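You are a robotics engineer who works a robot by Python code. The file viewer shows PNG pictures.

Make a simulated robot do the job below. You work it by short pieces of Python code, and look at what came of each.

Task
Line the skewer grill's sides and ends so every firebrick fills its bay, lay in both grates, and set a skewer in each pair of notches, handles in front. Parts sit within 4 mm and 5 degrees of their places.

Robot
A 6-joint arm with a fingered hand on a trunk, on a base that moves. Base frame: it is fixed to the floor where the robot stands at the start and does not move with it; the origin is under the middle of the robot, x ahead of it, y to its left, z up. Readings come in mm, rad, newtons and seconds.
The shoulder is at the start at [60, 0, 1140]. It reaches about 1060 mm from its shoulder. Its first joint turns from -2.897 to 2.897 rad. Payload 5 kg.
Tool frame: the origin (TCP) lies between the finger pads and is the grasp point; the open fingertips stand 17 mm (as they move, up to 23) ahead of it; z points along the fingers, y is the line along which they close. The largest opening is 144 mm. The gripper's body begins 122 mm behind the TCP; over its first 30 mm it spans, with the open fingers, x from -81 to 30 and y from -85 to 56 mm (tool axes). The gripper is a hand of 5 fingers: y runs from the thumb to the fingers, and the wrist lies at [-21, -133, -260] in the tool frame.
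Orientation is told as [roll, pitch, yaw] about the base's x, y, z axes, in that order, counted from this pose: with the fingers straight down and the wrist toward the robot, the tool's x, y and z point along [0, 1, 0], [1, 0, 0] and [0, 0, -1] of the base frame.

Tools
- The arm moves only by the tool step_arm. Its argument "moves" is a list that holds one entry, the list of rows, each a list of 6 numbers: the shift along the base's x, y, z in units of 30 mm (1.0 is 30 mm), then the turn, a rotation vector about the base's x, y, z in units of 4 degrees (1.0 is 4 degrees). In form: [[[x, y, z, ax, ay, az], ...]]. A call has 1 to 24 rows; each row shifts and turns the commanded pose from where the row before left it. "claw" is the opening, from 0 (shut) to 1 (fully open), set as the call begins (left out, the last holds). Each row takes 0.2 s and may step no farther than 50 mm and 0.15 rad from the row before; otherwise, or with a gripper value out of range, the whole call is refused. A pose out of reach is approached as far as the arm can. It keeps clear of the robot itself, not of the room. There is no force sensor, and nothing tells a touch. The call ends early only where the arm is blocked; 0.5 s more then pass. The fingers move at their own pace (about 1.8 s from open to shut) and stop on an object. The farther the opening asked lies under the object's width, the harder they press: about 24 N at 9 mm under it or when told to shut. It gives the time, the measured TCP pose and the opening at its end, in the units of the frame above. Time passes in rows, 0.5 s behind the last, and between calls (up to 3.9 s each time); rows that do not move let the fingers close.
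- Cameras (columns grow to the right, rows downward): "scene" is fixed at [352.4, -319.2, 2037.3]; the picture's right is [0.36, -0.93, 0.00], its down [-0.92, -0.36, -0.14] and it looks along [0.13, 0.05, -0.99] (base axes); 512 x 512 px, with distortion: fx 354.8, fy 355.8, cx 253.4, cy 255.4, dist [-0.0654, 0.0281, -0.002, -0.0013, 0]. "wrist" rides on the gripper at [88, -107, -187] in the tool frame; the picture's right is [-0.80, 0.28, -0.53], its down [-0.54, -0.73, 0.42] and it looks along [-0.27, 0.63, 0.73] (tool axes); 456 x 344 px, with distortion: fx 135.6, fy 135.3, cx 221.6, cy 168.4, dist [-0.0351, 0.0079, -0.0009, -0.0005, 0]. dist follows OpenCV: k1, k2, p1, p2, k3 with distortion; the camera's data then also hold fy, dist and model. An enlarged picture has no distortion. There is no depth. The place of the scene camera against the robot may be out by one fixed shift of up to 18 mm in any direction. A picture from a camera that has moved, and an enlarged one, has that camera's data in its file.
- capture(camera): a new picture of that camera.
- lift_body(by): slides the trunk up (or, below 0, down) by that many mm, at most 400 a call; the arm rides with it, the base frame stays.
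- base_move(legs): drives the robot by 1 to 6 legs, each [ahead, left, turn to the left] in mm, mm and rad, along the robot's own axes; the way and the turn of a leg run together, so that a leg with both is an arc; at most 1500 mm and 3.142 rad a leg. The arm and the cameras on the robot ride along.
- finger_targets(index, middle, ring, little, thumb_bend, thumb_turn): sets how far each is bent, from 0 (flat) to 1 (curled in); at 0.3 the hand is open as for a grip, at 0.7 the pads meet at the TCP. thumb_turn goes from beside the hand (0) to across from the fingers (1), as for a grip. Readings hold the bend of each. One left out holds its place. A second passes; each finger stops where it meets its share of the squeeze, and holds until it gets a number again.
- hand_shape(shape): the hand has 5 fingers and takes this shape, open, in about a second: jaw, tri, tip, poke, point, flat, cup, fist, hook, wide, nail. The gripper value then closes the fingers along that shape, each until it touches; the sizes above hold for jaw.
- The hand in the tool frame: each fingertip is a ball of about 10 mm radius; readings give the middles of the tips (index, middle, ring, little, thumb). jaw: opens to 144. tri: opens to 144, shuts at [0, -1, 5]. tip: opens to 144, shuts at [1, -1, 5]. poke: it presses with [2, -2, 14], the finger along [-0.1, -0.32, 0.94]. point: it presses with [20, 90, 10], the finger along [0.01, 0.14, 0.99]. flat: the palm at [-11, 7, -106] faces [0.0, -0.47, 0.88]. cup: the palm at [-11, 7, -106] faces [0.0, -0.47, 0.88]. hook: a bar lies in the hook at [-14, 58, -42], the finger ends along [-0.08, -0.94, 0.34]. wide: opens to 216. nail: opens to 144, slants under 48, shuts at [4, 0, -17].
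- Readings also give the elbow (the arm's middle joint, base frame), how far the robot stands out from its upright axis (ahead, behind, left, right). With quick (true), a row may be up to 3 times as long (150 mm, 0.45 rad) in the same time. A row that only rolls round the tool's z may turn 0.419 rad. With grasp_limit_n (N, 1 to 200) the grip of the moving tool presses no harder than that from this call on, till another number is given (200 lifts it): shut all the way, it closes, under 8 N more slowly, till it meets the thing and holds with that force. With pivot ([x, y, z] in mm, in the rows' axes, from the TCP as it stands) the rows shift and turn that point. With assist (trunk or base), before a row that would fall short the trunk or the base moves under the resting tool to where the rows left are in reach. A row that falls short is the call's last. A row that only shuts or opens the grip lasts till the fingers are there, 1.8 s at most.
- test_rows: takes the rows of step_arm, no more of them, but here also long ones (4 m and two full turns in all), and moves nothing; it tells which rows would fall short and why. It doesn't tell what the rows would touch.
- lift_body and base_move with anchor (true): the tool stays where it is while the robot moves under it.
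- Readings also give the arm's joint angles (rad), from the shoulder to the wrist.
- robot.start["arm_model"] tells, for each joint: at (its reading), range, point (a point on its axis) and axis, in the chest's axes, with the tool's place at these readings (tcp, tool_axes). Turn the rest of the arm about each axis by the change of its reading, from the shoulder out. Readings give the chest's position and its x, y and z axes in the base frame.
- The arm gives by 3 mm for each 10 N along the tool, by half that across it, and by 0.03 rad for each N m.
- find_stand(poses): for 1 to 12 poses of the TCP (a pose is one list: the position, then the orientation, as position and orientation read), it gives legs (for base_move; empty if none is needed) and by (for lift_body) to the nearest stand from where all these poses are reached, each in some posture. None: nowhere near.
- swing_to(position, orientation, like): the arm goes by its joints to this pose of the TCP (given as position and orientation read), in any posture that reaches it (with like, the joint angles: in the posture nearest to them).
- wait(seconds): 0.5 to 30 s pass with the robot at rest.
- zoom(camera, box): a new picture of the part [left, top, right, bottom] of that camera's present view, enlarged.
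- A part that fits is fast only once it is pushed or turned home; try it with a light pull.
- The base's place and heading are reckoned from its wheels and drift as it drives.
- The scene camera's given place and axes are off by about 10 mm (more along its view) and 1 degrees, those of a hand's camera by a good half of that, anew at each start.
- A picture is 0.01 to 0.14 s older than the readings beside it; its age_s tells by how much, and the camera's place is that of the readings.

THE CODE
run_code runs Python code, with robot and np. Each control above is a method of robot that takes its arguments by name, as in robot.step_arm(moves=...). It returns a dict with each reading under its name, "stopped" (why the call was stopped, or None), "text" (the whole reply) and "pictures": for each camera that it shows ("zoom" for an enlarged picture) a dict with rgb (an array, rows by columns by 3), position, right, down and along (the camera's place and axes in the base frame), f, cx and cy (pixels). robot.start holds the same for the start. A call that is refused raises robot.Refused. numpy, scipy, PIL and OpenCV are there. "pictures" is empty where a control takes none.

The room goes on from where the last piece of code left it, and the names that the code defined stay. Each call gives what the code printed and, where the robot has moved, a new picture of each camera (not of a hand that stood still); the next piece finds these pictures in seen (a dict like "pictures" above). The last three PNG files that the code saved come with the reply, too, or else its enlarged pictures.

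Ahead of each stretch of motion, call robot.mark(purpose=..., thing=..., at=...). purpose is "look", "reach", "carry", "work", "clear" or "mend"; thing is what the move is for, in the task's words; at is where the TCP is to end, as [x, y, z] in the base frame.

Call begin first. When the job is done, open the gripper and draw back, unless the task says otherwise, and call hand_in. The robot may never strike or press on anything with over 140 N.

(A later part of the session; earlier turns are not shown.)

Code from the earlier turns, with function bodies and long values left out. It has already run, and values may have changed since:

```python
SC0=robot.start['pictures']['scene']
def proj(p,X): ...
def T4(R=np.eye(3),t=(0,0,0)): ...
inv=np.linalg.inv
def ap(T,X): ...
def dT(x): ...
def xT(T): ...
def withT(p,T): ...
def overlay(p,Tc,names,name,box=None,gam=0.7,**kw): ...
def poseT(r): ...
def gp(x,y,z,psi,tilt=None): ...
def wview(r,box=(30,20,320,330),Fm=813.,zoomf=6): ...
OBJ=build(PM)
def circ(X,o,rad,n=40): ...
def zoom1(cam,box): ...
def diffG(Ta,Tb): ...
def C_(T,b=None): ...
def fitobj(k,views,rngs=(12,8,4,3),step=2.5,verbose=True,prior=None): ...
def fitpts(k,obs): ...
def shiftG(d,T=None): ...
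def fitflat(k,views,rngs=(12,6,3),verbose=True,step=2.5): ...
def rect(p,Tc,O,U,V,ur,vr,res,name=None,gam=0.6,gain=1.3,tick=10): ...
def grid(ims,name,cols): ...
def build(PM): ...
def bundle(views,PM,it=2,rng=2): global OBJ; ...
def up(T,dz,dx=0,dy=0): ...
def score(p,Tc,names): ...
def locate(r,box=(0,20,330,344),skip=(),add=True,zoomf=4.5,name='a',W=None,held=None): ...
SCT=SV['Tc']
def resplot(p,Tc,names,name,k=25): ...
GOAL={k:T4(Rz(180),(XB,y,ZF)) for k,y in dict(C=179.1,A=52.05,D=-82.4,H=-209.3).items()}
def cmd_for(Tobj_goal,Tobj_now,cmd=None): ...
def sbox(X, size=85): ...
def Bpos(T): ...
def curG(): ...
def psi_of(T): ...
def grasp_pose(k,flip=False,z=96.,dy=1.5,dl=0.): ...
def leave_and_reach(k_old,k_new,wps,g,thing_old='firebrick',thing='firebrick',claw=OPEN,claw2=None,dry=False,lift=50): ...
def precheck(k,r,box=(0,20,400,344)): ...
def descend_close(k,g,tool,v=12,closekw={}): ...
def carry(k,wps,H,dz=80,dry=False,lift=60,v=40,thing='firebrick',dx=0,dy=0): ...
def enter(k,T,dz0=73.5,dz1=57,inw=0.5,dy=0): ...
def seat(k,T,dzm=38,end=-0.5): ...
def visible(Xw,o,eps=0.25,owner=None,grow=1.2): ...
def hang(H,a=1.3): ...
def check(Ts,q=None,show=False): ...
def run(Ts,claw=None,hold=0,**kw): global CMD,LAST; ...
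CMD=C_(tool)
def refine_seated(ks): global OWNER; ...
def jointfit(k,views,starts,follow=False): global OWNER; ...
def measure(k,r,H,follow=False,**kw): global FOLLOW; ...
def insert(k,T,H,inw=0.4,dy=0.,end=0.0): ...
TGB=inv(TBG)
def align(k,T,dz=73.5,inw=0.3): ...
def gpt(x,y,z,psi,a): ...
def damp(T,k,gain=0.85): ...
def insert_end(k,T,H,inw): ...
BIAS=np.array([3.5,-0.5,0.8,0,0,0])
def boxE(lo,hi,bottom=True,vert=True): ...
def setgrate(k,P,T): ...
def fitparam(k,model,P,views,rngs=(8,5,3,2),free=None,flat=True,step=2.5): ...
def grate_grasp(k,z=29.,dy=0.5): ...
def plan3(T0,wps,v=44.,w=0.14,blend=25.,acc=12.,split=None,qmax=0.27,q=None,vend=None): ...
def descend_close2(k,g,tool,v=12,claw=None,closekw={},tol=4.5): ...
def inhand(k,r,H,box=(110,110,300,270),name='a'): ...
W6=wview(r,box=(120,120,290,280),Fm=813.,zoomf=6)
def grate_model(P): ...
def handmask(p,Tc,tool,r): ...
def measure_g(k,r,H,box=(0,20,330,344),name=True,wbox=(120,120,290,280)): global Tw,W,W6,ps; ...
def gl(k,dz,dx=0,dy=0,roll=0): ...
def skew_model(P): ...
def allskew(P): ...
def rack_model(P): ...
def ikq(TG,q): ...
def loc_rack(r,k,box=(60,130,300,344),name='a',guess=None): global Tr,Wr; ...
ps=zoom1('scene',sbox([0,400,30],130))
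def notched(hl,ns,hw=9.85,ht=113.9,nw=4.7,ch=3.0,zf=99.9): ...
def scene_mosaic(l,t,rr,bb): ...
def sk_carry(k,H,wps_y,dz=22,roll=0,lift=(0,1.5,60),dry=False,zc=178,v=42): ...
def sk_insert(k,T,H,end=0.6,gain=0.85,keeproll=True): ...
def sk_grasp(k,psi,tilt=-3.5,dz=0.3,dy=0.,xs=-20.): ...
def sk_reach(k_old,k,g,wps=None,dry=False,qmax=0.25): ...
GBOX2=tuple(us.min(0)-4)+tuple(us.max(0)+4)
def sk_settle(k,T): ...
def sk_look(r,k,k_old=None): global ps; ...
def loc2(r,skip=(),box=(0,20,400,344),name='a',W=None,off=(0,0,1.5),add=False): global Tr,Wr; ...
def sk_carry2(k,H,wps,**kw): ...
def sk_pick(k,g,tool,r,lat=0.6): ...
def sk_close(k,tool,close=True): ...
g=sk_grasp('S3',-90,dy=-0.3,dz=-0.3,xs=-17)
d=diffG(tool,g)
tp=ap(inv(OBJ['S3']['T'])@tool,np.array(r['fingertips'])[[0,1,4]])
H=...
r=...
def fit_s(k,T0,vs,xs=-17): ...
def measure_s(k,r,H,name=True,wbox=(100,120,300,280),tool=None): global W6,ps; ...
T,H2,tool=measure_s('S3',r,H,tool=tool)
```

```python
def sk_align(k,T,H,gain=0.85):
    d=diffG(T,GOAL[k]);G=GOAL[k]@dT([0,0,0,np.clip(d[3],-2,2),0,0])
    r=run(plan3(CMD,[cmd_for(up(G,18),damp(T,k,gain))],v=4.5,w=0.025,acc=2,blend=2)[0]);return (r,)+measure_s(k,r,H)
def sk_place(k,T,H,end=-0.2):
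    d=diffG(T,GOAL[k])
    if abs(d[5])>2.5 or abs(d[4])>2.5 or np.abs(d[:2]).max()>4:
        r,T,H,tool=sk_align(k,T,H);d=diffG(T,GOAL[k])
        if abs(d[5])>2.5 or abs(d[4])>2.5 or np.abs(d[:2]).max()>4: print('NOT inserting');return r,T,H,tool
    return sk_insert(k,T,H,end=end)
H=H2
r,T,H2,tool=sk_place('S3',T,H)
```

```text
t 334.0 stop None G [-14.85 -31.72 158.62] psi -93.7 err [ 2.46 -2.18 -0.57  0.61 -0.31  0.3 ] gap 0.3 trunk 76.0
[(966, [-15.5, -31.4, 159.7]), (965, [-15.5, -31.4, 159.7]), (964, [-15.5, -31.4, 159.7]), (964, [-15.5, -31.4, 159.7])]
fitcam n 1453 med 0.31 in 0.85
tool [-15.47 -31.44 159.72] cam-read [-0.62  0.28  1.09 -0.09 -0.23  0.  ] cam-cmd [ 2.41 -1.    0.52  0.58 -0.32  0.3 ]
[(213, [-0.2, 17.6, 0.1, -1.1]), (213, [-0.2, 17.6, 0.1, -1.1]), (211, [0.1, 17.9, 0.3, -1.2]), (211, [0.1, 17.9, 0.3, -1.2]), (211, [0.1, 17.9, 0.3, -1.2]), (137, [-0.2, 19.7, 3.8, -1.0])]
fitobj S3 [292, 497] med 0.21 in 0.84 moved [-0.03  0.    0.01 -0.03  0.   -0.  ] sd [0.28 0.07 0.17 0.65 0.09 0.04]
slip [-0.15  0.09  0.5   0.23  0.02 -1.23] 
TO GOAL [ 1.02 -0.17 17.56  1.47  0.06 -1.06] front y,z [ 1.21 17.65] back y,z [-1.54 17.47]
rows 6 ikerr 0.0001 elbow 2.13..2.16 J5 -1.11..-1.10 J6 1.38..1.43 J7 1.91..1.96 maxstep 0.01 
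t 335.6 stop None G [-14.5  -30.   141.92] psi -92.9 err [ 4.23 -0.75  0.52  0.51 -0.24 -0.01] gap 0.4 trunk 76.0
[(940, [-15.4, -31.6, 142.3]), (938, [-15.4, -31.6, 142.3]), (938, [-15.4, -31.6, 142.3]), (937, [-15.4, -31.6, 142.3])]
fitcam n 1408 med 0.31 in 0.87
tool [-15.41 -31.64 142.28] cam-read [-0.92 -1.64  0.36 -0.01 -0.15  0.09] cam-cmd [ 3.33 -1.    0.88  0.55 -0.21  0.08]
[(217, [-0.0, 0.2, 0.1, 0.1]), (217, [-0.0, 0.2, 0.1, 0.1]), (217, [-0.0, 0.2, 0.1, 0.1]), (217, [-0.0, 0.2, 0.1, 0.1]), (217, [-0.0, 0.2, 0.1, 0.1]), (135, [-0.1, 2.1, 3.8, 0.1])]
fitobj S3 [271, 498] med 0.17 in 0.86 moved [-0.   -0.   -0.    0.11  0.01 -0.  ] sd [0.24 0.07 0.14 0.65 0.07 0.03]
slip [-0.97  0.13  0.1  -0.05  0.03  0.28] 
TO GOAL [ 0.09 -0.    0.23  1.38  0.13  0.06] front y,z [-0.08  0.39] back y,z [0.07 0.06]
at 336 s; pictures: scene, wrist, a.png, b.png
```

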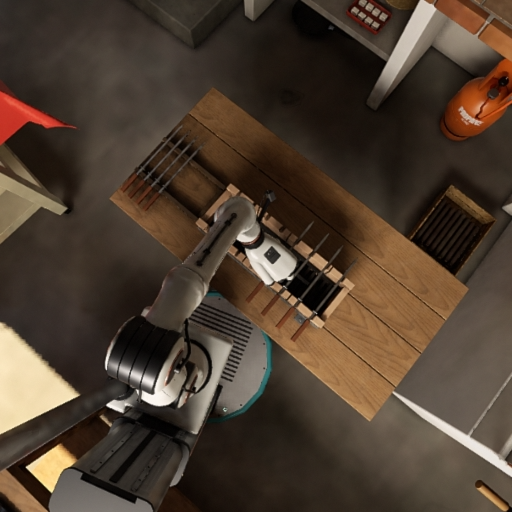

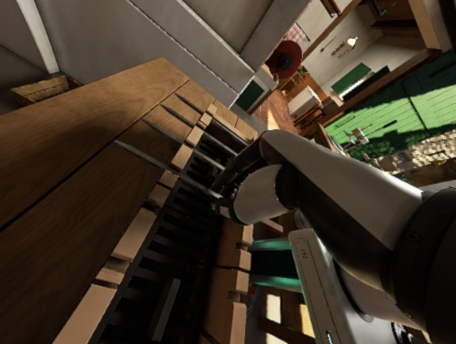

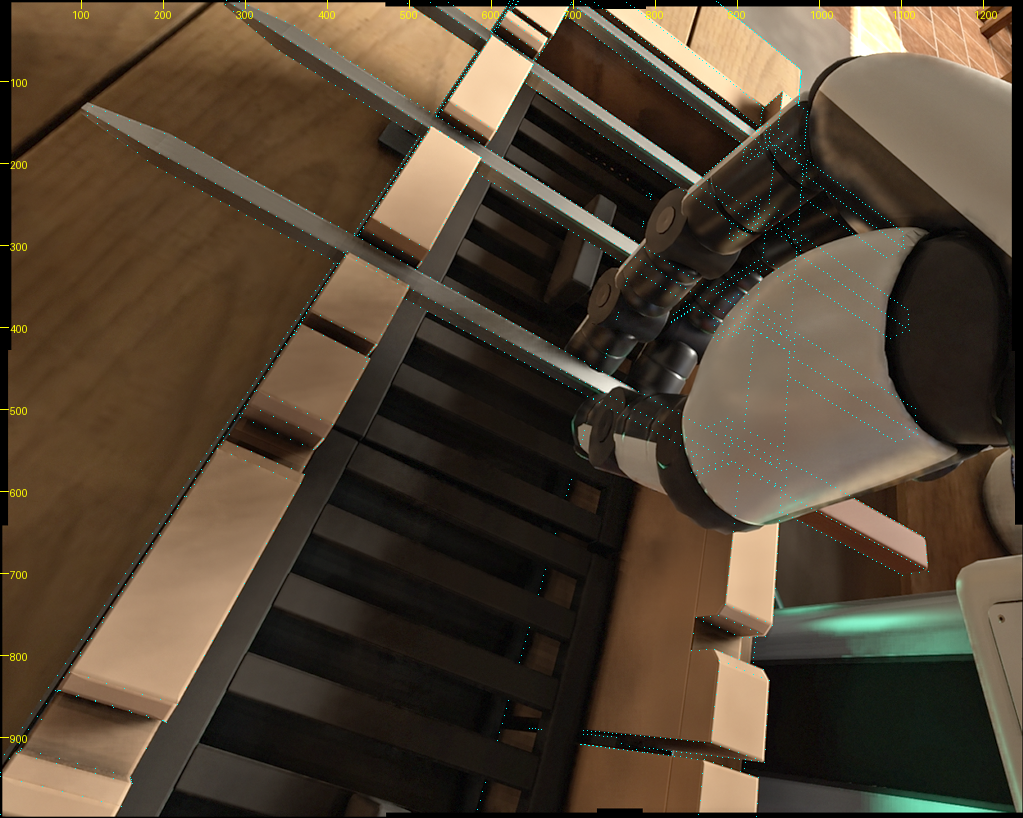

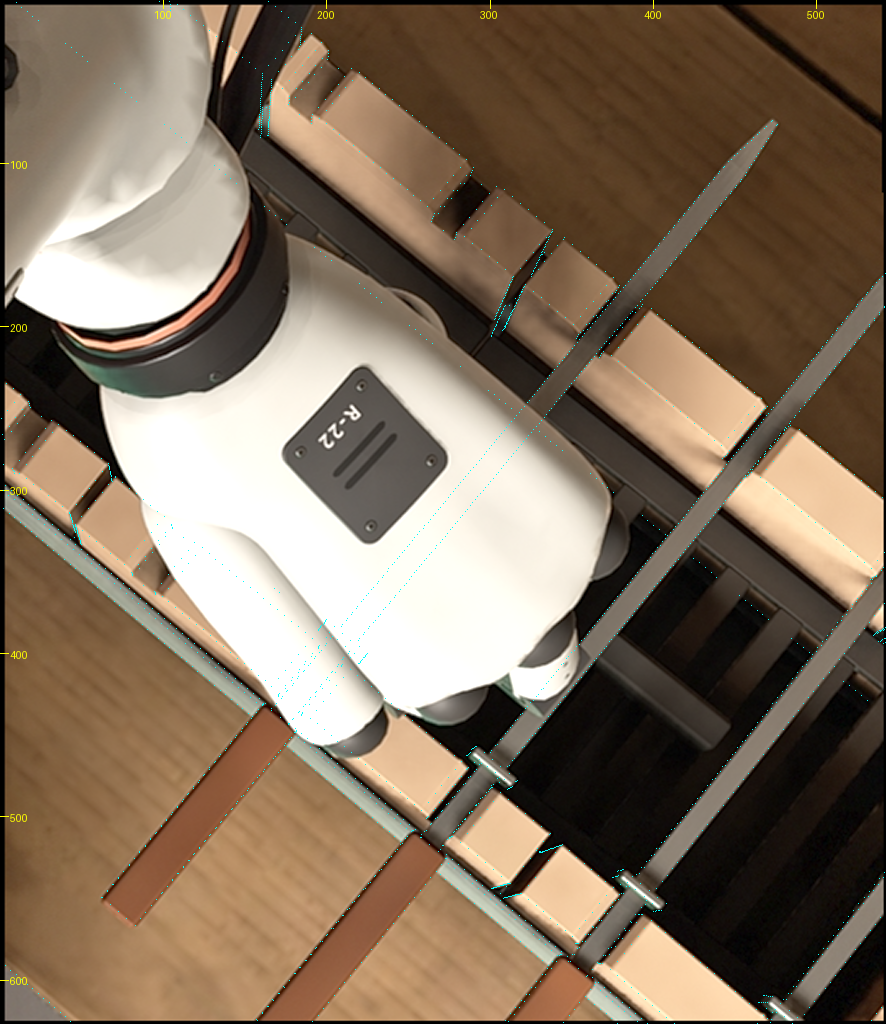

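```python
BIAS[:3]=[2.0,-1.0,1.5]
g=sk_grasp('S4',90,dy=-0.0,dz=-0.3,xs=-17)
wps=[gp(-5,110,205,-52,(-3,0,0)),gp(0,270,215,5,(-1,0,0)),gp(-5,400,190,60,(-3,0,0)),up(g,85,0,-2),up(g,22)]
sk_reach('S3','S4',g,wps=wps,dry=True,qmax=0.27)
```

```text
rows 35 ikerr 0.0002 elbow 1.75..2.25 J5 -1.17..0.96 J6 0.27..1.48 J7 -2.07..1.95 maxstep 0.27 
rows 3 ikerr 0.0001 elbow 1.75..1.75 J5 0.96..1.02 J6 0.70..0.72 J7 -2.13..-2.07 maxstep 0.02 
[11, 24]
[[-19.0, -31.0, 150.0], [-19.0, -31.0, 169.0], [-18.0, -23.0, 187.0], [-16.0, 1.0, 191.0], [-14.0, 27.0, 194.0], [-12.0, 53.0, 197.0], [-10.0, 79.0, 200.0], [-8.0, 103.0, 203.0], [-7.0, 120.0, 204.0], [-6.0, 129.0, 205.0], [-6.0, 133.0, 205.0], [-6.0, 138.0, 205.0], [-6.0, 148.0, 206.0], [-5.0, 164.0, 207.0], [-5.0, 185.0, 208.0], [-4.0, 208.0, 210.0], [-3.0, 230.0, 211.0], [-3.0, 252.0, 212.0], [-2.0, 274.0, 213.0], [-3.0, 292.0, 209.0], [-4.0, 311.0, 206.0], [-4.0, 327.0, 203.0], [-5.0, 338.0, 201.0], [-5.0, 348.0, 199.0], [-5.0, 358.0, 197.0], [-6.0, 369.0, 195.0], [-6.0, 382.0, 192.0], [-7.0, 398.0, 188.0], [-7.0, 413.0, 173.0], [-8.0, 427.0, 154.0], [-8.0, 442.0, 135.0], [-9.0, 454.0, 115.0], [-9.0, 457.0, 85.0], [-9.0, 457.0, 64.0], [-9.0, 458.0, 55.0]]
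at 336 s; pictures: none, as the robot has not moved
```

```python
def sk_look(r,k,k_old=None,off=None):
    global ps
    i=int(k[1]);near=[n for n in('S%d'%i,'S%d'%(i+1)) if n in OBJ]
    c=withT(SC0,SCT);us=proj(c,ap(OBJ[k]['T'],[[-175,0,0],[165,0,0],[-175,40,0],[165,40,0]]));l,t=us.min(0)-8;rr,bb=us.max(0)+8;ps=scene_mosaic(l,t,rr,bb);handmask(ps,SCT,TGB@poseT(r),r)
    for n in near: fitflat(n,[(ps,SCT)],rngs=(5,3,2))
    if k_old:
        MG=scene_mosaic(*GBOX2);fitflat(k_old,[(MG,SCT)],rngs=(8,5,3,2));print('placed',diffG(OBJ[k_old]['T'],GOAL[k_old]))
    tool=loc2(r,name=None,off=OFF if off is None else off)
    for n in near: fitflat(n,[(Wr,Tr),(ps,SCT)],rngs=(4,3,2))
    overlay(Wr,Tr,[n for n in OBJ if n not in('GL','GR')],'a',gain=1.6);overlay(ps,SCT,[n for n in OBJ if n not in('GL','GR')],'b',gain=1.4)
    tips=np.array(r['fingertips']);print('tips in skewer frame',ap(inv(OBJ[k]['T'])@tool,tips[[0,1,4]]).round(1).tolist())
    return tool
OFF=(-0.5,-1,1.8)
r,tool=sk_reach('S3','S4',g,wps=wps,qmax=0.27)
g=sk_grasp('S4',90,dy=0,dz=-0.3,xs=-17);print(diffG(tool,g))
```

```text
rows 35 ikerr 0.0002 elbow 1.75..2.25 J5 -1.17..0.96 J6 0.27..1.48 J7 -2.07..1.95 maxstep 0.27 
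rows 3 ikerr 0.0001 elbow 1.75..1.75 J5 0.96..1.02 J6 0.70..0.72 J7 -2.13..-2.07 maxstep 0.02 
[11, 24]
t 339.5 stop None G [ -4.17 133.87 206.17] psi -44.0 err [ 2.23 -0.05  1.29  0.54  0.31  0.1 ] gap 9.9 trunk 76.0
t 344.8 stop None G [ -7.75 456.88  54.91] psi 90.1 err [ 0.94 -1.02  0.32 -0.34  0.55  0.1 ] gap 9.9 trunk 76.0
[[12.2, 16.5, 5.9], [-13.1, 16.2, 6.1], [-34.7, -10.0, -78.2], [-51.6, -11.1, -87.8], [-1.2, -18.7, 4.9]]
fitflat S4 [188] med 0.33 in 0.7 moved [-0.1   0.01 -0.03] at [  9.93 456.07  29.55   0.     0.     0.03]
fitflat S5 [215] med 0.26 in 0.84 moved [ 0.1  -0.15 -0.05] at [  9.8  491.9   29.55   0.     0.    -0.01]
fitflat S3 [496] med 0.33 in 0.92 moved [ 0.97 -0.21 -0.12] at [  0.97 -30.16 137.8    0.     0.     0.01]
placed [ 0.97 -0.21  0.    0.    0.   -0.12]
[(675, [-8.1, 455.6, 57.3]), (675, [-8.1, 455.6, 57.3]), (675, [-8.1, 455.6, 57.3]), (536, [-7.9, 456.2, 56.4])]
fitcam n 966 med 0.29 in 0.9
tool [ -8.09 455.62  57.25] cam-read [-0.34 -1.26  2.35 -0.11  0.02  0.1 ] cam-cmd [ 0.88 -1.92  2.66 -0.61  0.43  0.21]
fitflat S4 [257, 190] med 0.37 in 0.77 moved [-0.48  0.05 -0.01] at [  9.45 456.11  29.55   0.     0.     0.03]
fitflat S5 [201, 215] med 0.36 in 0.82 moved [-0.42  0.03 -0.02] at [  9.39 491.93  29.55   0.     0.    -0.03]
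tips in skewer frame [[-29.8, 16.2, 22.7], [-4.5, 16.1, 22.3], [-16.3, -18.9, 21.9]]
[-0.54 -0.99 23.16 -0.61  0.43  0.24]
at 345 s; pictures: scene, wrist, a.png, b.png
```

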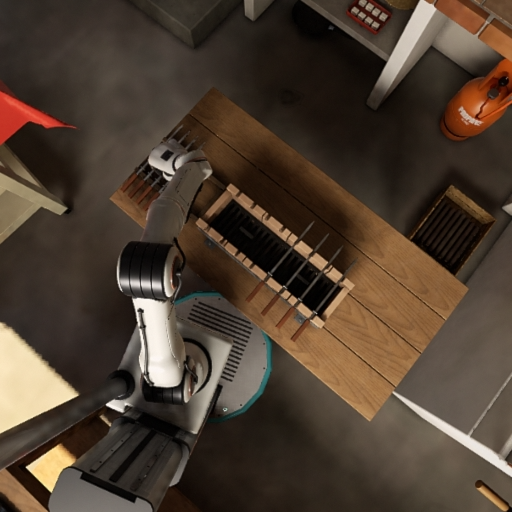

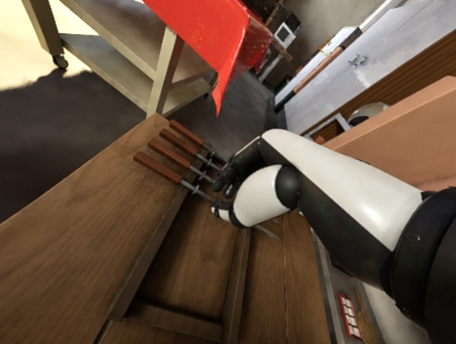

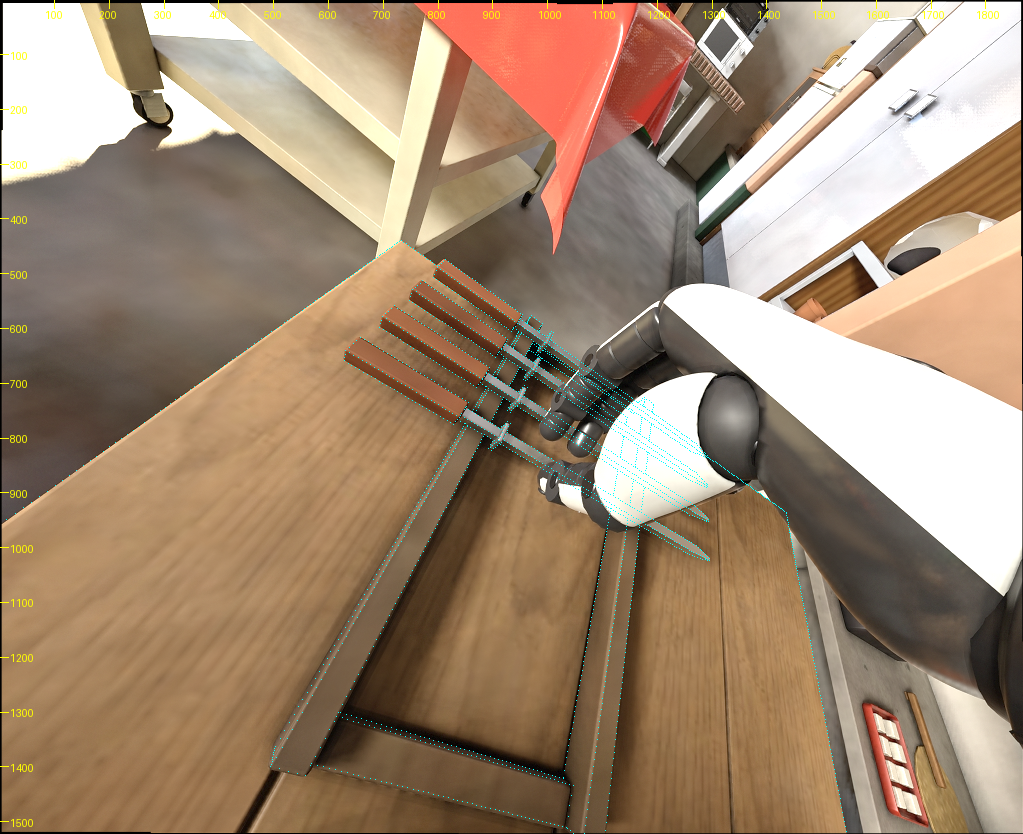

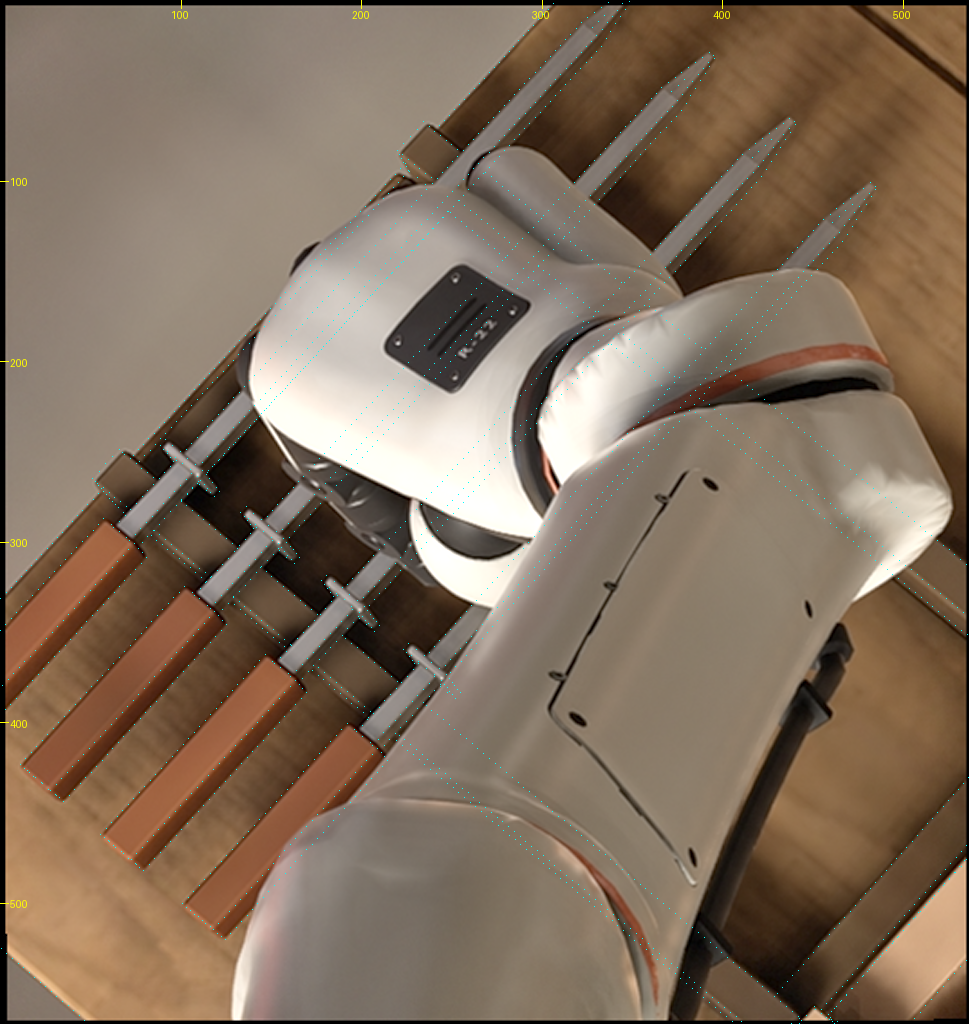

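```python
OFF=(-0.5,-1.3,2.2)
r,H,tool=sk_pick('S4',g,tool,r)
if H is not None:
    BIAS[:3]=[2.5,-1.0,1.4]
    r,T,H2,tool=sk_carry2('S4',H,[(440,180,0),(320,182,0.3)],lift=(0,0,60))
```

```text
t 346.3 stop None G [ -6.62 459.39  31.9 ] psi 90.1 err [ 2.82  1.    0.48 -0.11  0.35  0.09] gap 12.3 trunk 76.0
fitflat S4 [216] med 0.25 in 0.82 moved [ 0.3  -0.05  0.  ] at [  9.75 456.06  29.55   0.     0.     0.03]
fitflat S5 [244] med 0.31 in 0.84 moved [0.08 5.34 3.11] at [  9.47 497.27  29.55   0.     0.     3.08]
[(596, [-6.2, 458.5, 33.7]), (596, [-6.2, 458.5, 33.6]), (596, [-6.2, 458.5, 33.7]), (592, [-6.2, 458.4, 33.7])]
fitcam n 905 med 0.35 in 0.88
tool [ -6.23 458.49  33.65] cam-read [ 0.39 -0.9   1.74 -0.18  0.08  0.02] cam-cmd [ 2.74  0.96  2.22 -0.4   0.37  0.11]
fitflat S4 [257, 216] med 0.33 in 0.8 moved [-0.17  0.07 -0.02] at [  9.58 456.13  29.55   0.     0.     0.01]
fitflat S5 [196, 247] med 0.55 in 0.78 moved [-0.37  0.16 -0.01] at [  9.09 497.42  29.55   0.     0.     3.08]
tips in skewer frame [[-28.1, 19.1, -0.8], [-3.8, 18.1, 0.2], [-15.8, -14.6, -1.0]]
t 347.4 stop None G [ -7.02 458.09  30.8 ] psi 90.2 err [ 2.02 -0.1  -0.62 -0.25  0.46  0.15] gap 0.7 trunk 76.0
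[[12.7, 9.4, 5.9], [-11.4, 10.9, 6.2], [0.7, -12.7, 4.0]]
rows 18 ikerr 0.0002 elbow 1.72..2.07 J5 0.35..1.00 J6 0.71..1.40 J7 -2.62..-1.84 maxstep 0.10 
rows 3 ikerr 0.0002 elbow 2.06..2.07 J5 0.35..0.39 J6 1.34..1.39 J7 -2.64..-2.62 maxstep 0.02 
[18]
clearance (np.float64(6.1), 'F', 17)
t 351.5 stop None G [-16.24  32.12 162.65] psi 90.3 err [ 2.16 -0.04  0.25 -0.25  0.48  0.08] gap 1.1 trunk 76.0
[(1626, [-16.4, 32.5, 162.9]), (1625, [-16.4, 32.5, 162.9]), (1625, [-16.4, 32.5, 162.9]), (1593, [-16.4, 32.4, 163.1])]
fitcam n 2472 med 0.33 in 0.85
tool [-16.37  32.49 162.86] cam-read [-0.13  0.37  0.21  0.14 -0.15 -0.02] cam-cmd [ 1.94  1.03  0.46 -0.26  0.23  0.05]
[(173, [2.1, 21.5, -0.6, 2.6]), (173, [2.1, 21.5, -0.6, 2.6]), (173, [2.1, 21.5, -0.6, 2.6]), (167, [1.9, 21.8, -0.5, 2.7]), (167, [1.9, 21.8, -0.5, 2.7]), (159, [2.0, 21.3, -0.8, 2.5])]
fitobj S4 [355, 380] med 0.39 in 0.9 moved [-0.04  0.07 -0.11 -0.13 -0.06 -0.04] sd [0.1  0.14 0.27 0.63 0.12 0.06]
slip [ 0.93  0.11  0.36  0.55 -0.92  2.54] 
TO GOAL [ 0.36  2.14 21.36  0.3  -0.69  2.6 ] front y,z [-1.22 20.46] back y,z [ 5.5  22.26]
blade in hand [ 0.22 -1.44  3.84]
at 351 s; pictures: scene, wrist, a.png, b.png
```

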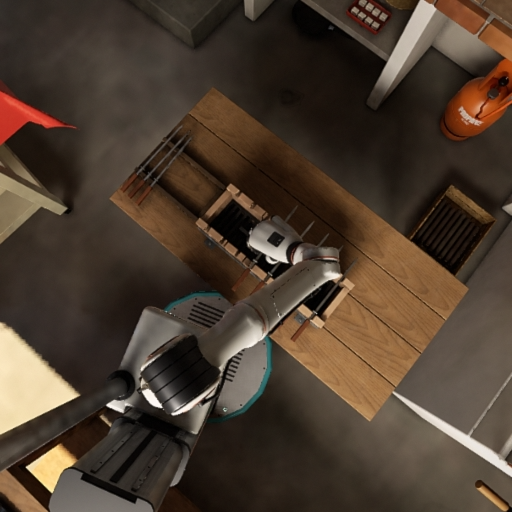

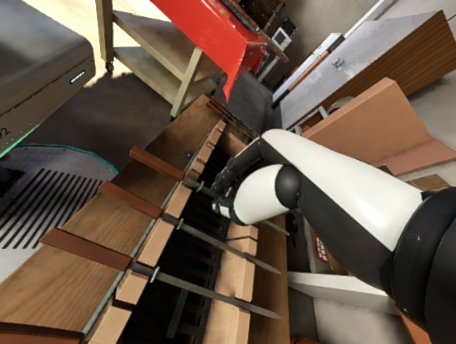

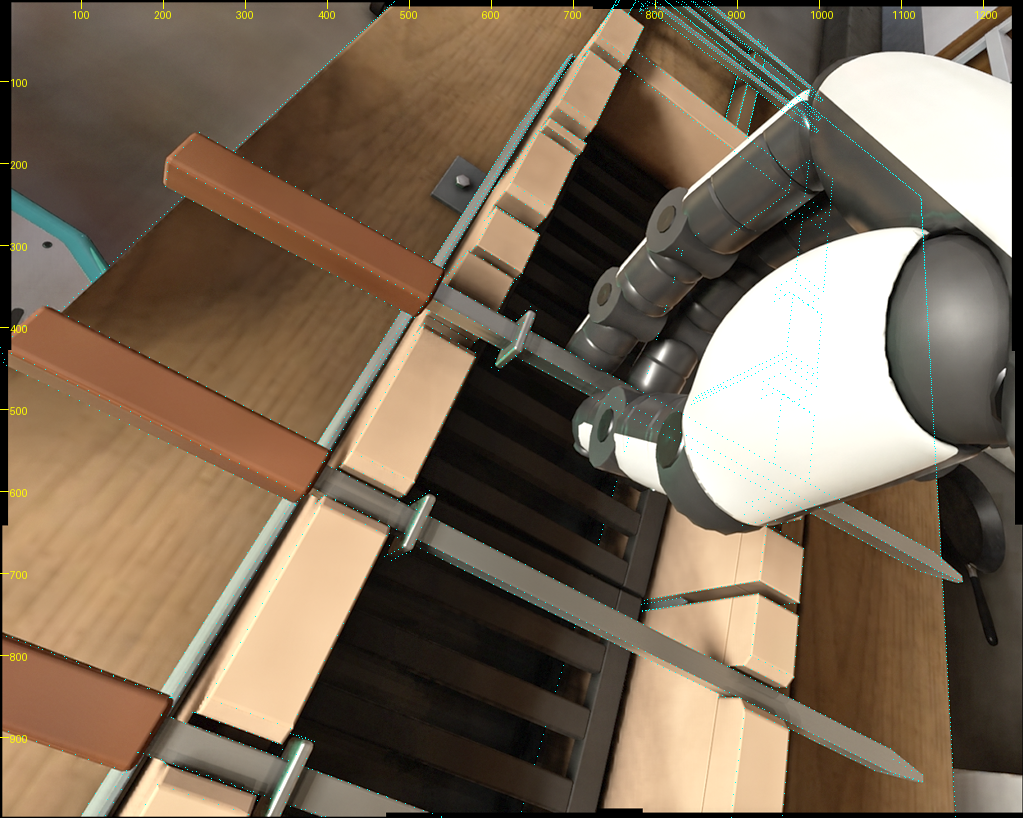

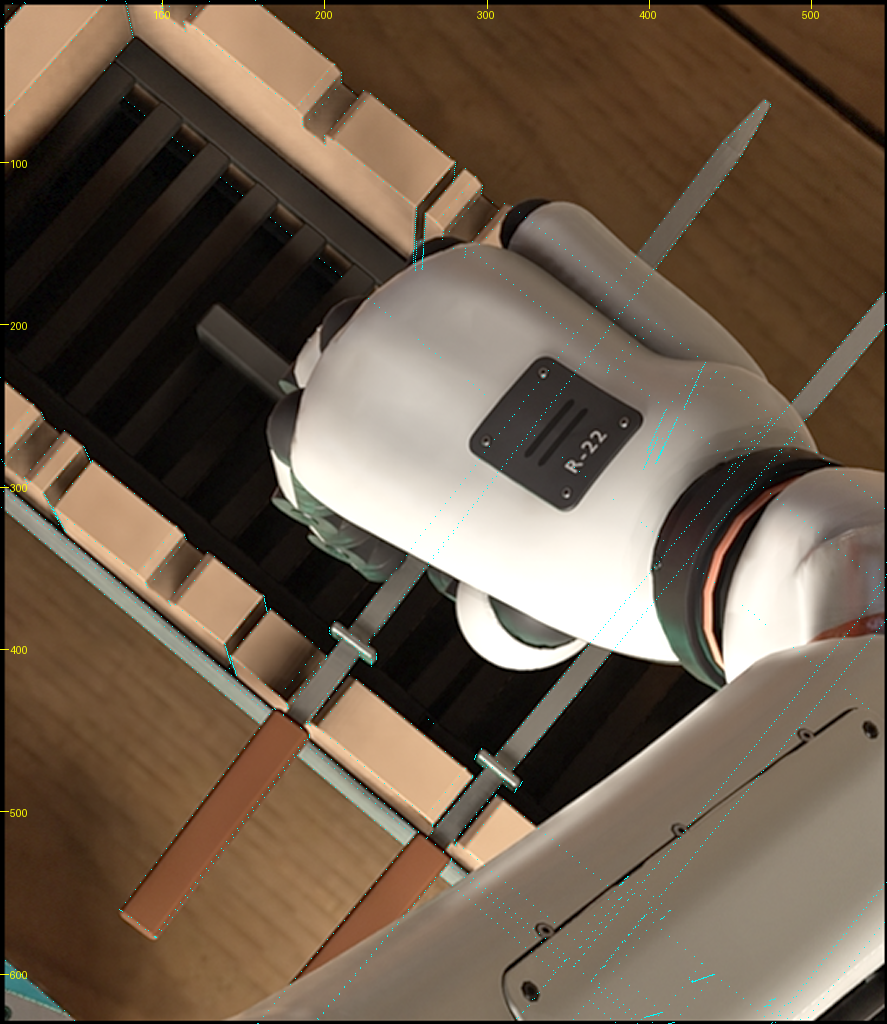

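```python
H=H2
r,T,H2,tool=sk_insert('S4',T,H,end=0.0)
```

```text
rows 7 ikerr 0.0001 elbow 2.05..2.08 J5 0.35..0.41 J6 1.32..1.38 J7 -2.61..-2.58 maxstep 0.02 
t 353.2 stop None G [-14.96  29.83 142.05] psi 87.7 err [ 3.2  -1.78  0.78 -0.44  0.39  0.12] gap 1.1 trunk 76.0
[(1517, [-14.6, 30.5, 142.1]), (1516, [-14.6, 30.5, 142.1]), (1516, [-14.6, 30.5, 142.1]), (1218, [-14.6, 28.6, 142.5])]
fitcam n 2350 med 0.36 in 0.84
tool [-14.62  30.49 142.14] cam-read [ 0.34  0.67  0.1  -0.09 -0.05  0.17] cam-cmd [ 3.94  0.01  0.88 -0.64  0.17  0.29]
[(146, [-0.7, 0.7, -0.2, 0.1]), (146, [-0.7, 0.7, -0.2, 0.1]), (143, [-1.0, 1.3, 0.2, 0.4]), (143, [-1.1, 1.3, 0.2, 0.4]), (137, [-1.3, 4.6, -1.6, 0.4]), (105, [-0.6, -2.1, 2.5, 0.5])]
fitobj S4 [291, 316] med 0.3 in 0.86 moved [-0.11 -0.02  0.06  0.05  0.   -0.  ] sd [0.19 0.14 0.26 0.56 0.12 0.06]
slip [-1.36 -0.18  0.31  0.37 -0.17 -0.09] 
TO GOAL [ 0.67 -0.76  0.78  0.27 -0.23  0.15] front y,z [-0.95  0.48] back y,z [-0.58  1.09]
at 353 s; pictures: scene, wrist, a.png, b.png
```

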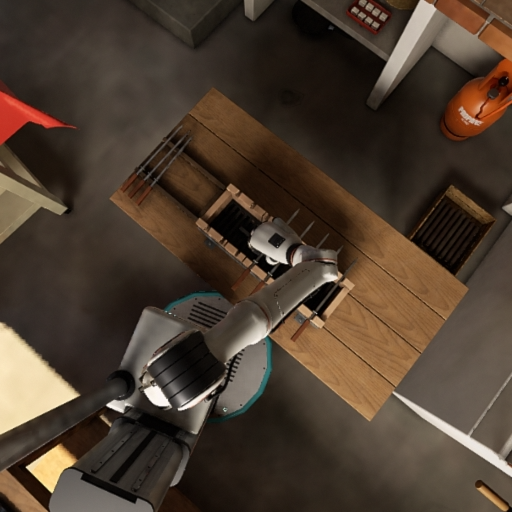

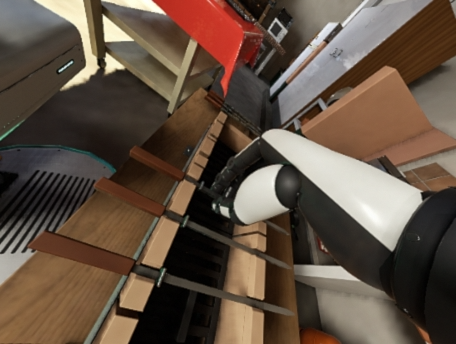

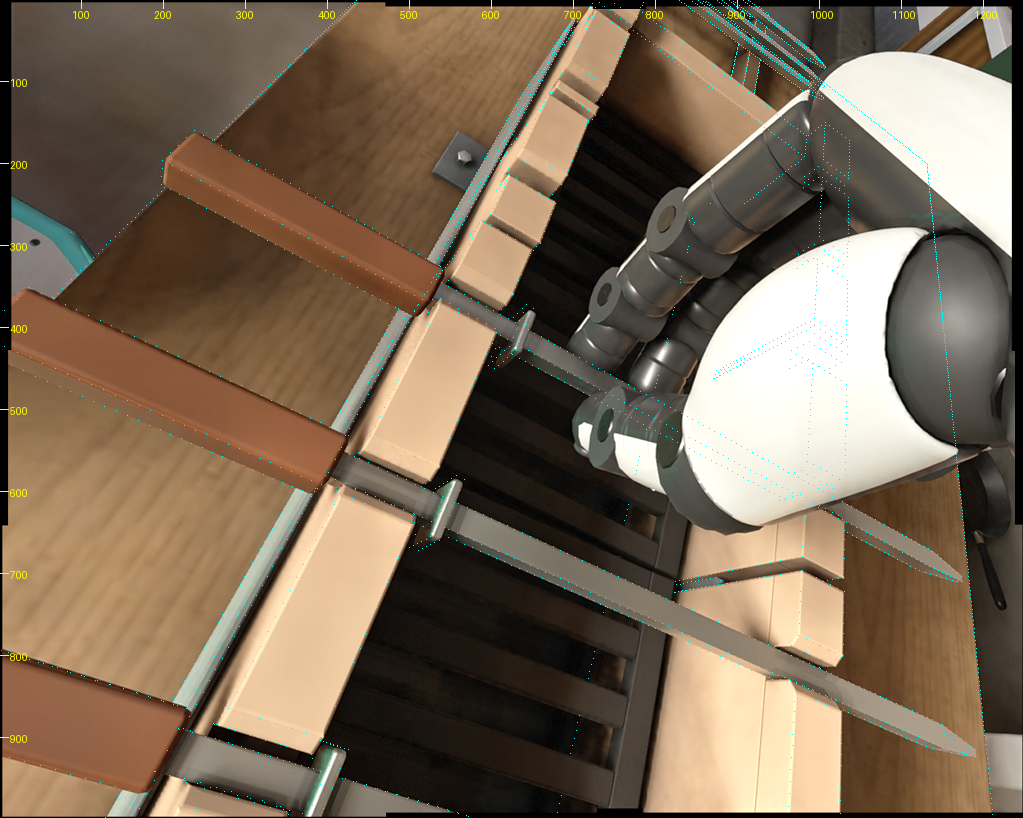

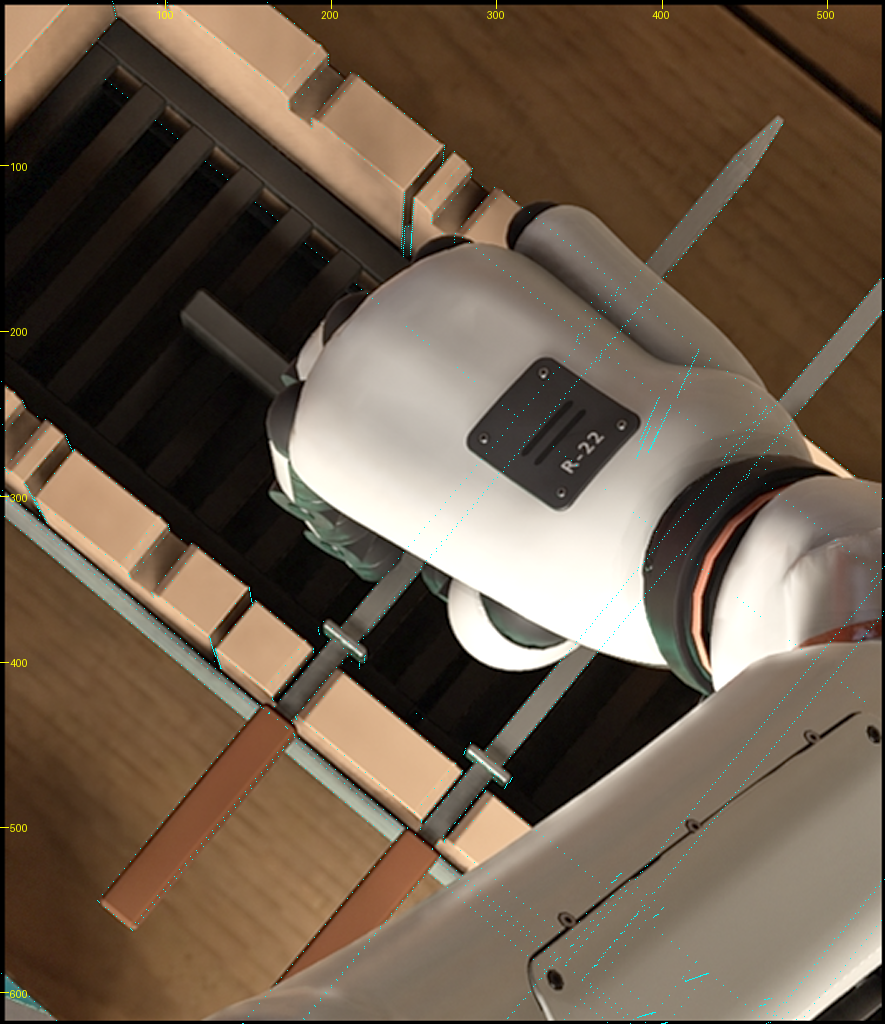

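```python
OBJ['S5'],OBJ['S7']=OBJ['S7'],OBJ['S5']
BIAS[:3]=[1.5,-0.5,2.4]
g=sk_grasp('S5',90,dy=0.3,dz=-0.3,xs=-17)
r,tool=sk_reach('S4','S5',g)
g=sk_grasp('S5',90,dy=0.3,dz=-0.3,xs=-17);print(diffG(tool,g))
MG=scene_mosaic(*GBOX2);fitflat('S3',[(MG,SCT)],rngs=(5,3,2));overlay(MG,SCT,['S0','S1','S2','S3','S4'],'c',box=(350,250,1140,1110),gam=0.8)
```

```text
rows 21 ikerr 0.0002 elbow 1.47..2.08 J5 0.35..0.84 J6 0.68..1.40 J7 -2.59..-1.69 maxstep 0.10 
rows 3 ikerr 0.0001 elbow 1.47..1.47 J5 0.84..0.89 J6 0.66..0.68 J7 -1.83..-1.78 maxstep 0.02 
[4, 17]
t 355.7 stop None G [-15.36  36.1  181.75] psi 87.8 err [ 3.02 -0.5  -0.39 -0.59  0.34  0.13] gap 10.6 trunk 76.0
t 360.2 stop None G [ -6.93 565.51  54.85] psi 90.3 err [ 1.91 -0.2   1.16 -0.4   0.2   0.22] gap 10.9 trunk 76.0
[[13.1, 16.0, 5.5], [-13.3, 15.4, 6.6], [-35.5, -9.2, -78.2], [-50.4, -12.2, -88.4], [-0.2, -17.7, 5.5]]
fitflat S5 [178] med 0.33 in 0.77 moved [ 0.18 -0.19 -0.  ] at [  9.88 563.6   29.55   0.     0.     0.04]
fitflat S6 [52] med 0.41 in 0.76 moved [ 1.08  0.37 -0.24] at [ 10.78 528.29  29.55   0.     0.    -0.2 ]
fitflat S4 [399] med 0.34 in 0.74 moved [ 0.06 -0.44  0.57] at [  0.06  29.46 137.8    0.     0.     0.69]
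placed [ 0.06 -0.44  0.    0.    0.    0.57]
[(490, [-8.1, 562.7, 58.0]), (489, [-8.1, 562.7, 58.0]), (472, [-7.8, 562.9, 56.9]), (468, [-8.1, 564.1, 56.1])]
fitcam n 808 med 0.39 in 0.8
tool [ -8.09 562.73  57.95] cam-read [-1.16 -2.78  3.1  -0.04 -0.27 -0.1 ] cam-cmd [ 0.71 -2.36  4.26 -0.48 -0.21  0.12]
fitflat S5 [251, 177] med 0.35 in 0.77 moved [-0.27 -0.08 -0.01] at [  9.61 563.53  29.55   0.     0.     0.03]
fitflat S6 [362, 51] med 0.54 in 0.77 moved [-0.59 -1.01  0.23] at [ 10.19 527.29  29.55   0.     0.     0.03]
tips in skewer frame [[-30.8, 15.4, 23.7], [-4.4, 15.0, 22.7], [-17.4, -18.2, 22.0]]
[-0.69 -1.6  23.86 -0.48 -0.21  0.13]
fitflat S3 [487] med 0.32 in 0.92 moved [ 0.   -0.01  0.  ] at [  0.97 -30.17 137.8    0.     0.     0.01]
at 360 s; pictures: scene, wrist, a.png, b.png, c.png
```

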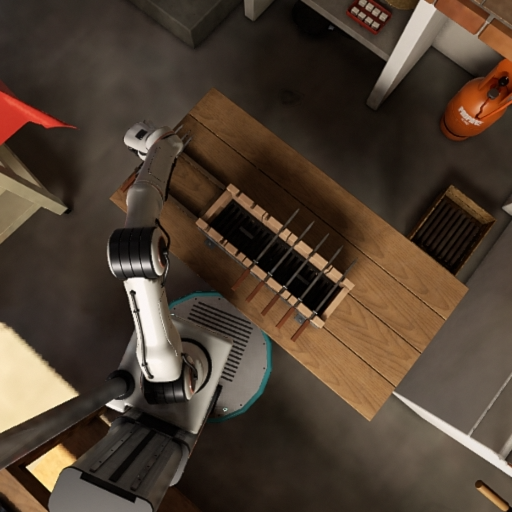

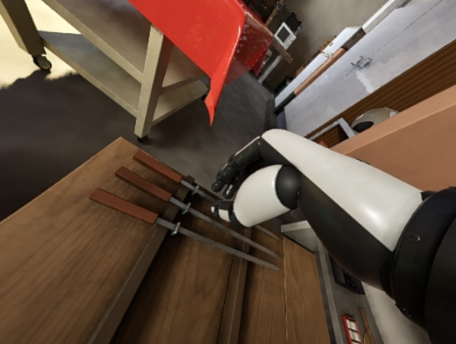

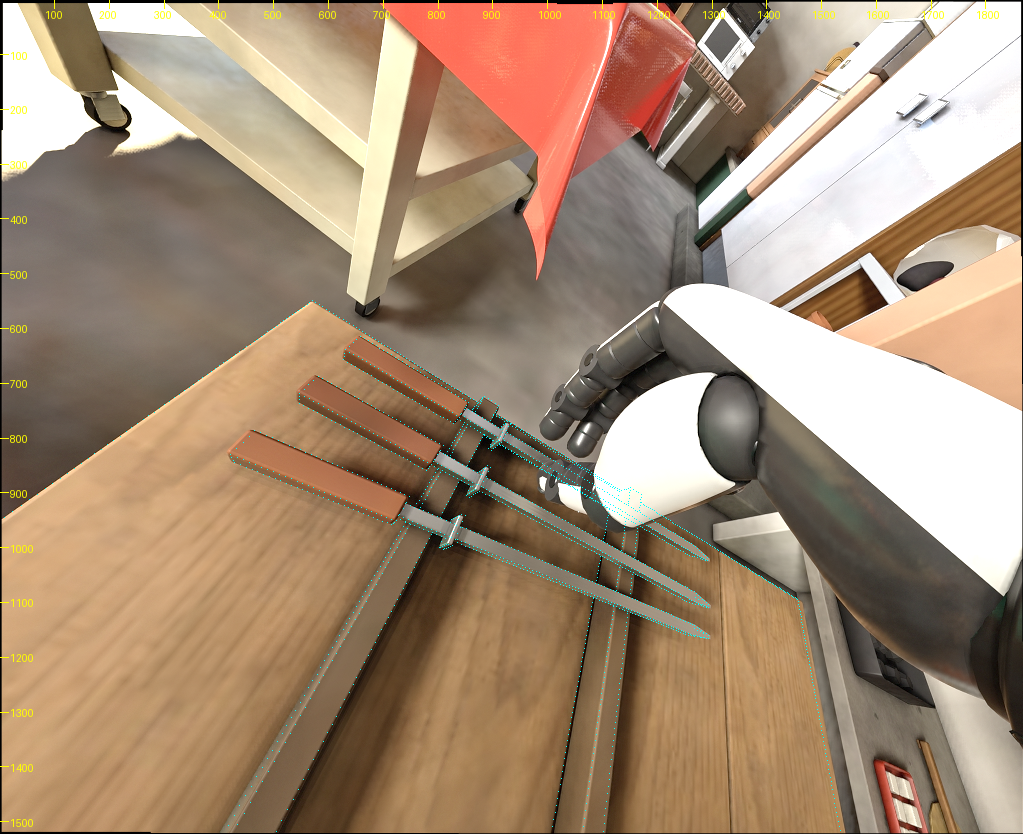

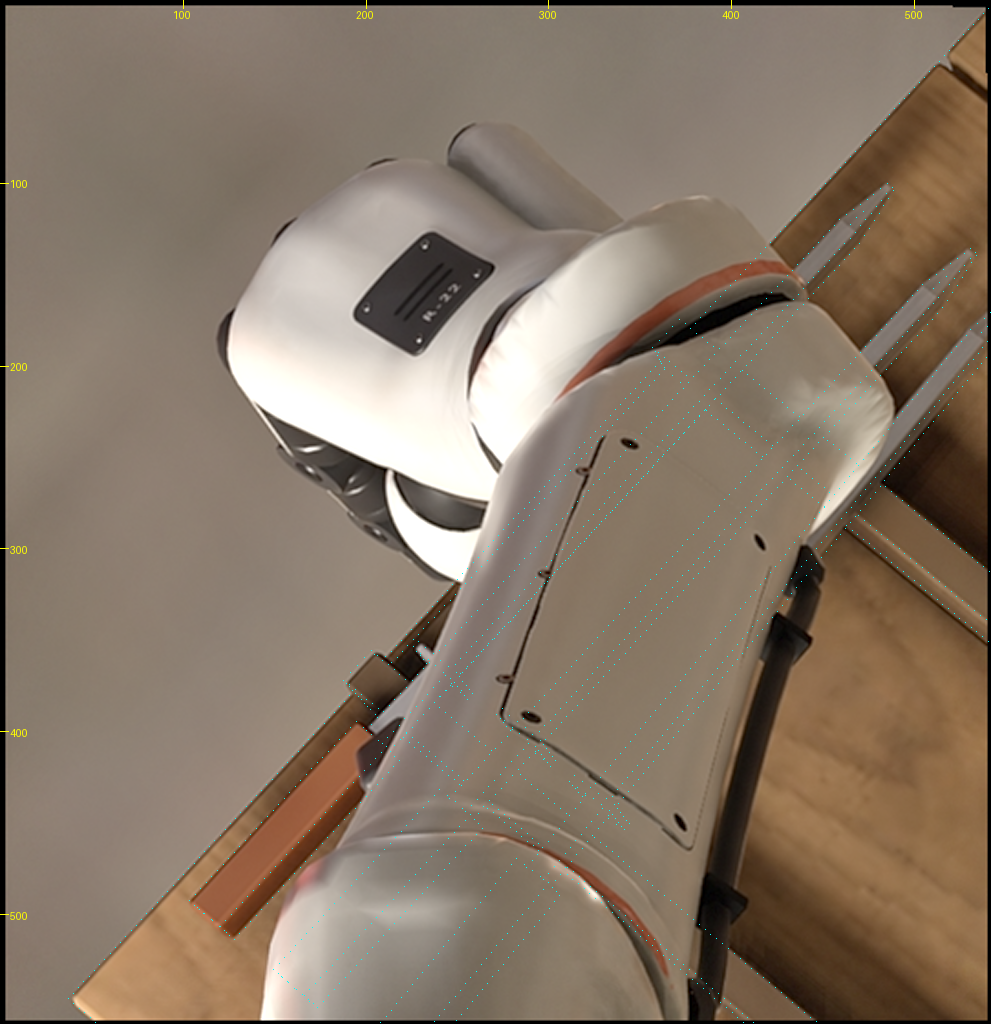

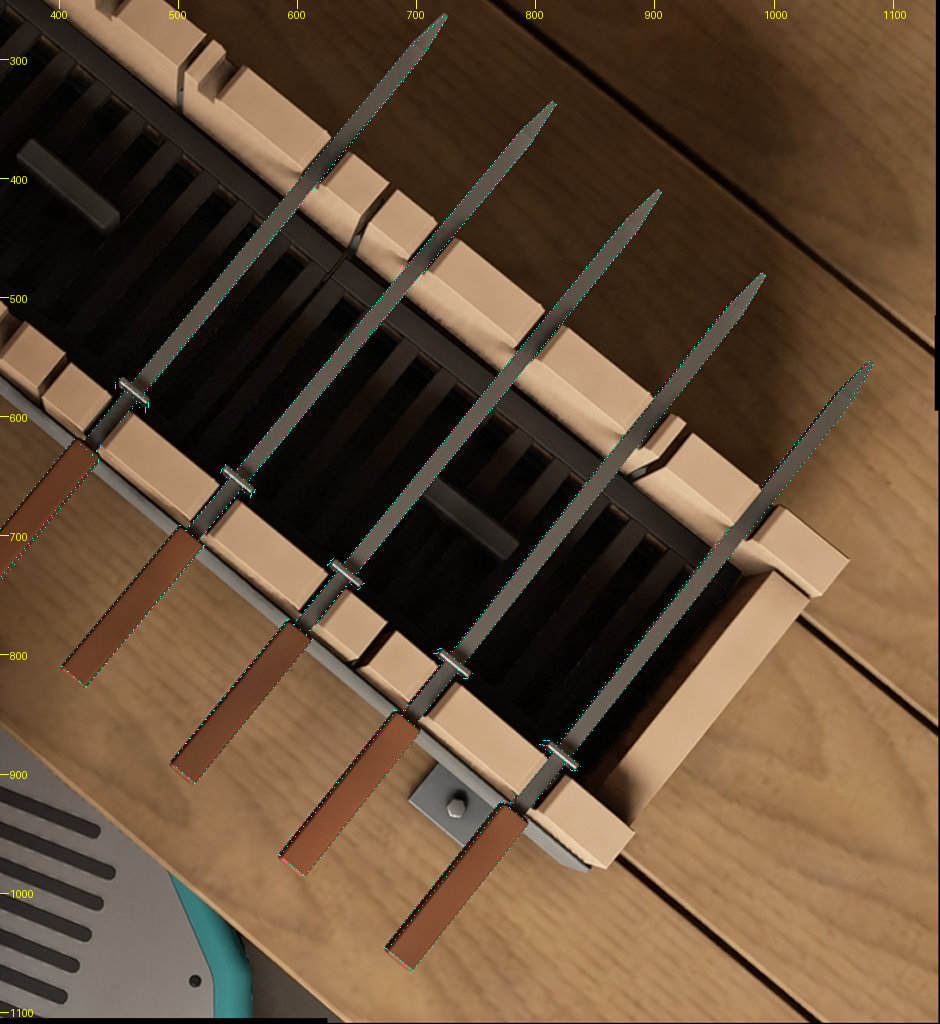

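```python
tool[1,3]=563.7;tool[2,3]=57.2
r,H,tool=sk_pick('S5',g,tool,r)
if H is not None:
    BIAS[:3]=[2.3,0.3,1.0]
    r,T,H2,tool=sk_carry2('S5',H,[(530,180,0),(400,182,0.3)],lift=(0,0,60))
```

```text
t 361.4 stop None G [ -6.98 564.66  30.75] psi 90.1 err [ 1.59 -0.98  0.17 -0.5   0.42  0.11] gap 10.8 trunk 76.0
fitflat S5 [214] med 0.32 in 0.84 moved [0.23 0.07 0.01] at [  9.84 563.6   29.55   0.     0.     0.03]
fitflat S6 [68] med 0.26 in 0.82 moved [-0.25  0.88 -0.42] at [  9.93 528.17  29.55   0.     0.    -0.39]
[(451, [-6.6, 563.0, 33.1]), (450, [-6.6, 563.0, 33.1]), (427, [-6.9, 564.0, 32.2]), (310, [-6.6, 561.2, 32.5])]
fitcam n 768 med 0.42 in 0.84
tool [ -6.64 562.97  33.06] cam-read [ 0.35 -1.69  2.32  0.39  0.05  0.08] cam-cmd [ 2.16 -2.11  2.48 -0.22  0.29  0.19]
fitflat S5 [246, 210] med 0.41 in 0.8 moved [-0.33 -0.3  -0.12] at [  9.51 563.29  29.55   0.     0.    -0.08]
fitflat S6 [196, 68] med 0.8 in 0.6 moved [-0.48 -1.07 -0.12] at [  9.44 527.1   29.55   0.     0.    -0.51]
tips in skewer frame [[-29.4, 15.9, -1.0], [-3.0, 15.5, -2.3], [-15.4, -16.0, -1.5]]
t 362.7 stop None G [ -6.83 564.51  30.35] psi 90.4 err [ 1.69 -1.18 -0.23 -0.4   0.38  0.34] gap 1.0 trunk 76.0
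[[12.4, 9.5, 6.8], [-13.7, 11.2, 4.1], [0.4, -12.4, 4.4]]
rows 19 ikerr 0.0002 elbow 1.45..2.09 J5 0.43..0.88 J6 0.67..1.31 J7 -2.53..-1.64 maxstep 0.09 
rows 3 ikerr 0.0002 elbow 2.09..2.10 J5 0.44..0.47 J6 1.26..1.30 J7 -2.55..-2.53 maxstep 0.02 
[19]
clearance (np.float64(5.4), 'G', 18)
t 367.5 stop None G [-16.24  88.41 162.87] psi 90.5 err [ 1.64 -2.07  0.5  -0.23  0.56  0.03] gap 0.8 trunk 76.0
[(1308, [-14.9, 89.3, 164.7]), (1307, [-14.9, 89.3, 164.7]), (1307, [-14.9, 89.3, 164.7]), (988, [-14.9, 88.5, 165.1])]
fitcam n 2105 med 0.4 in 0.85
tool [-14.88  89.3  164.68] cam-read [ 1.35  0.89  1.81 -0.1  -0.01  0.  ] cam-cmd [ 3.57 -0.55  2.31 -0.5   0.45  0.04]
[(158, [-0.8, 24.6, -0.1, 1.9]), (158, [-0.8, 24.6, -0.1, 1.9]), (158, [-0.8, 24.6, -0.1, 1.9]), (145, [-0.8, 24.6, -0.2, 1.9]), (103, [-1.0, 23.3, 2.7, 2.1]), (99, [-0.9, 22.7, 2.6, 2.1])]
fitobj S5 [343, 363] med 0.36 in 0.83 moved [ 0.01 -0.   -0.01 -0.03 -0.01 -0.01] sd [0.12 0.14 0.29 0.54 0.13 0.06]
slip [-0.08  0.1   1.42  1.55 -0.57  1.87] 
TO GOAL [ 1.18 -0.76 24.6   1.06 -0.11  1.9 ] front y,z [-3.23 24.44] back y,z [ 1.71 24.77]
blade in hand [ 0.91 -1.18  2.27]
at 368 s; pictures: scene, wrist, a.png, b.png
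```

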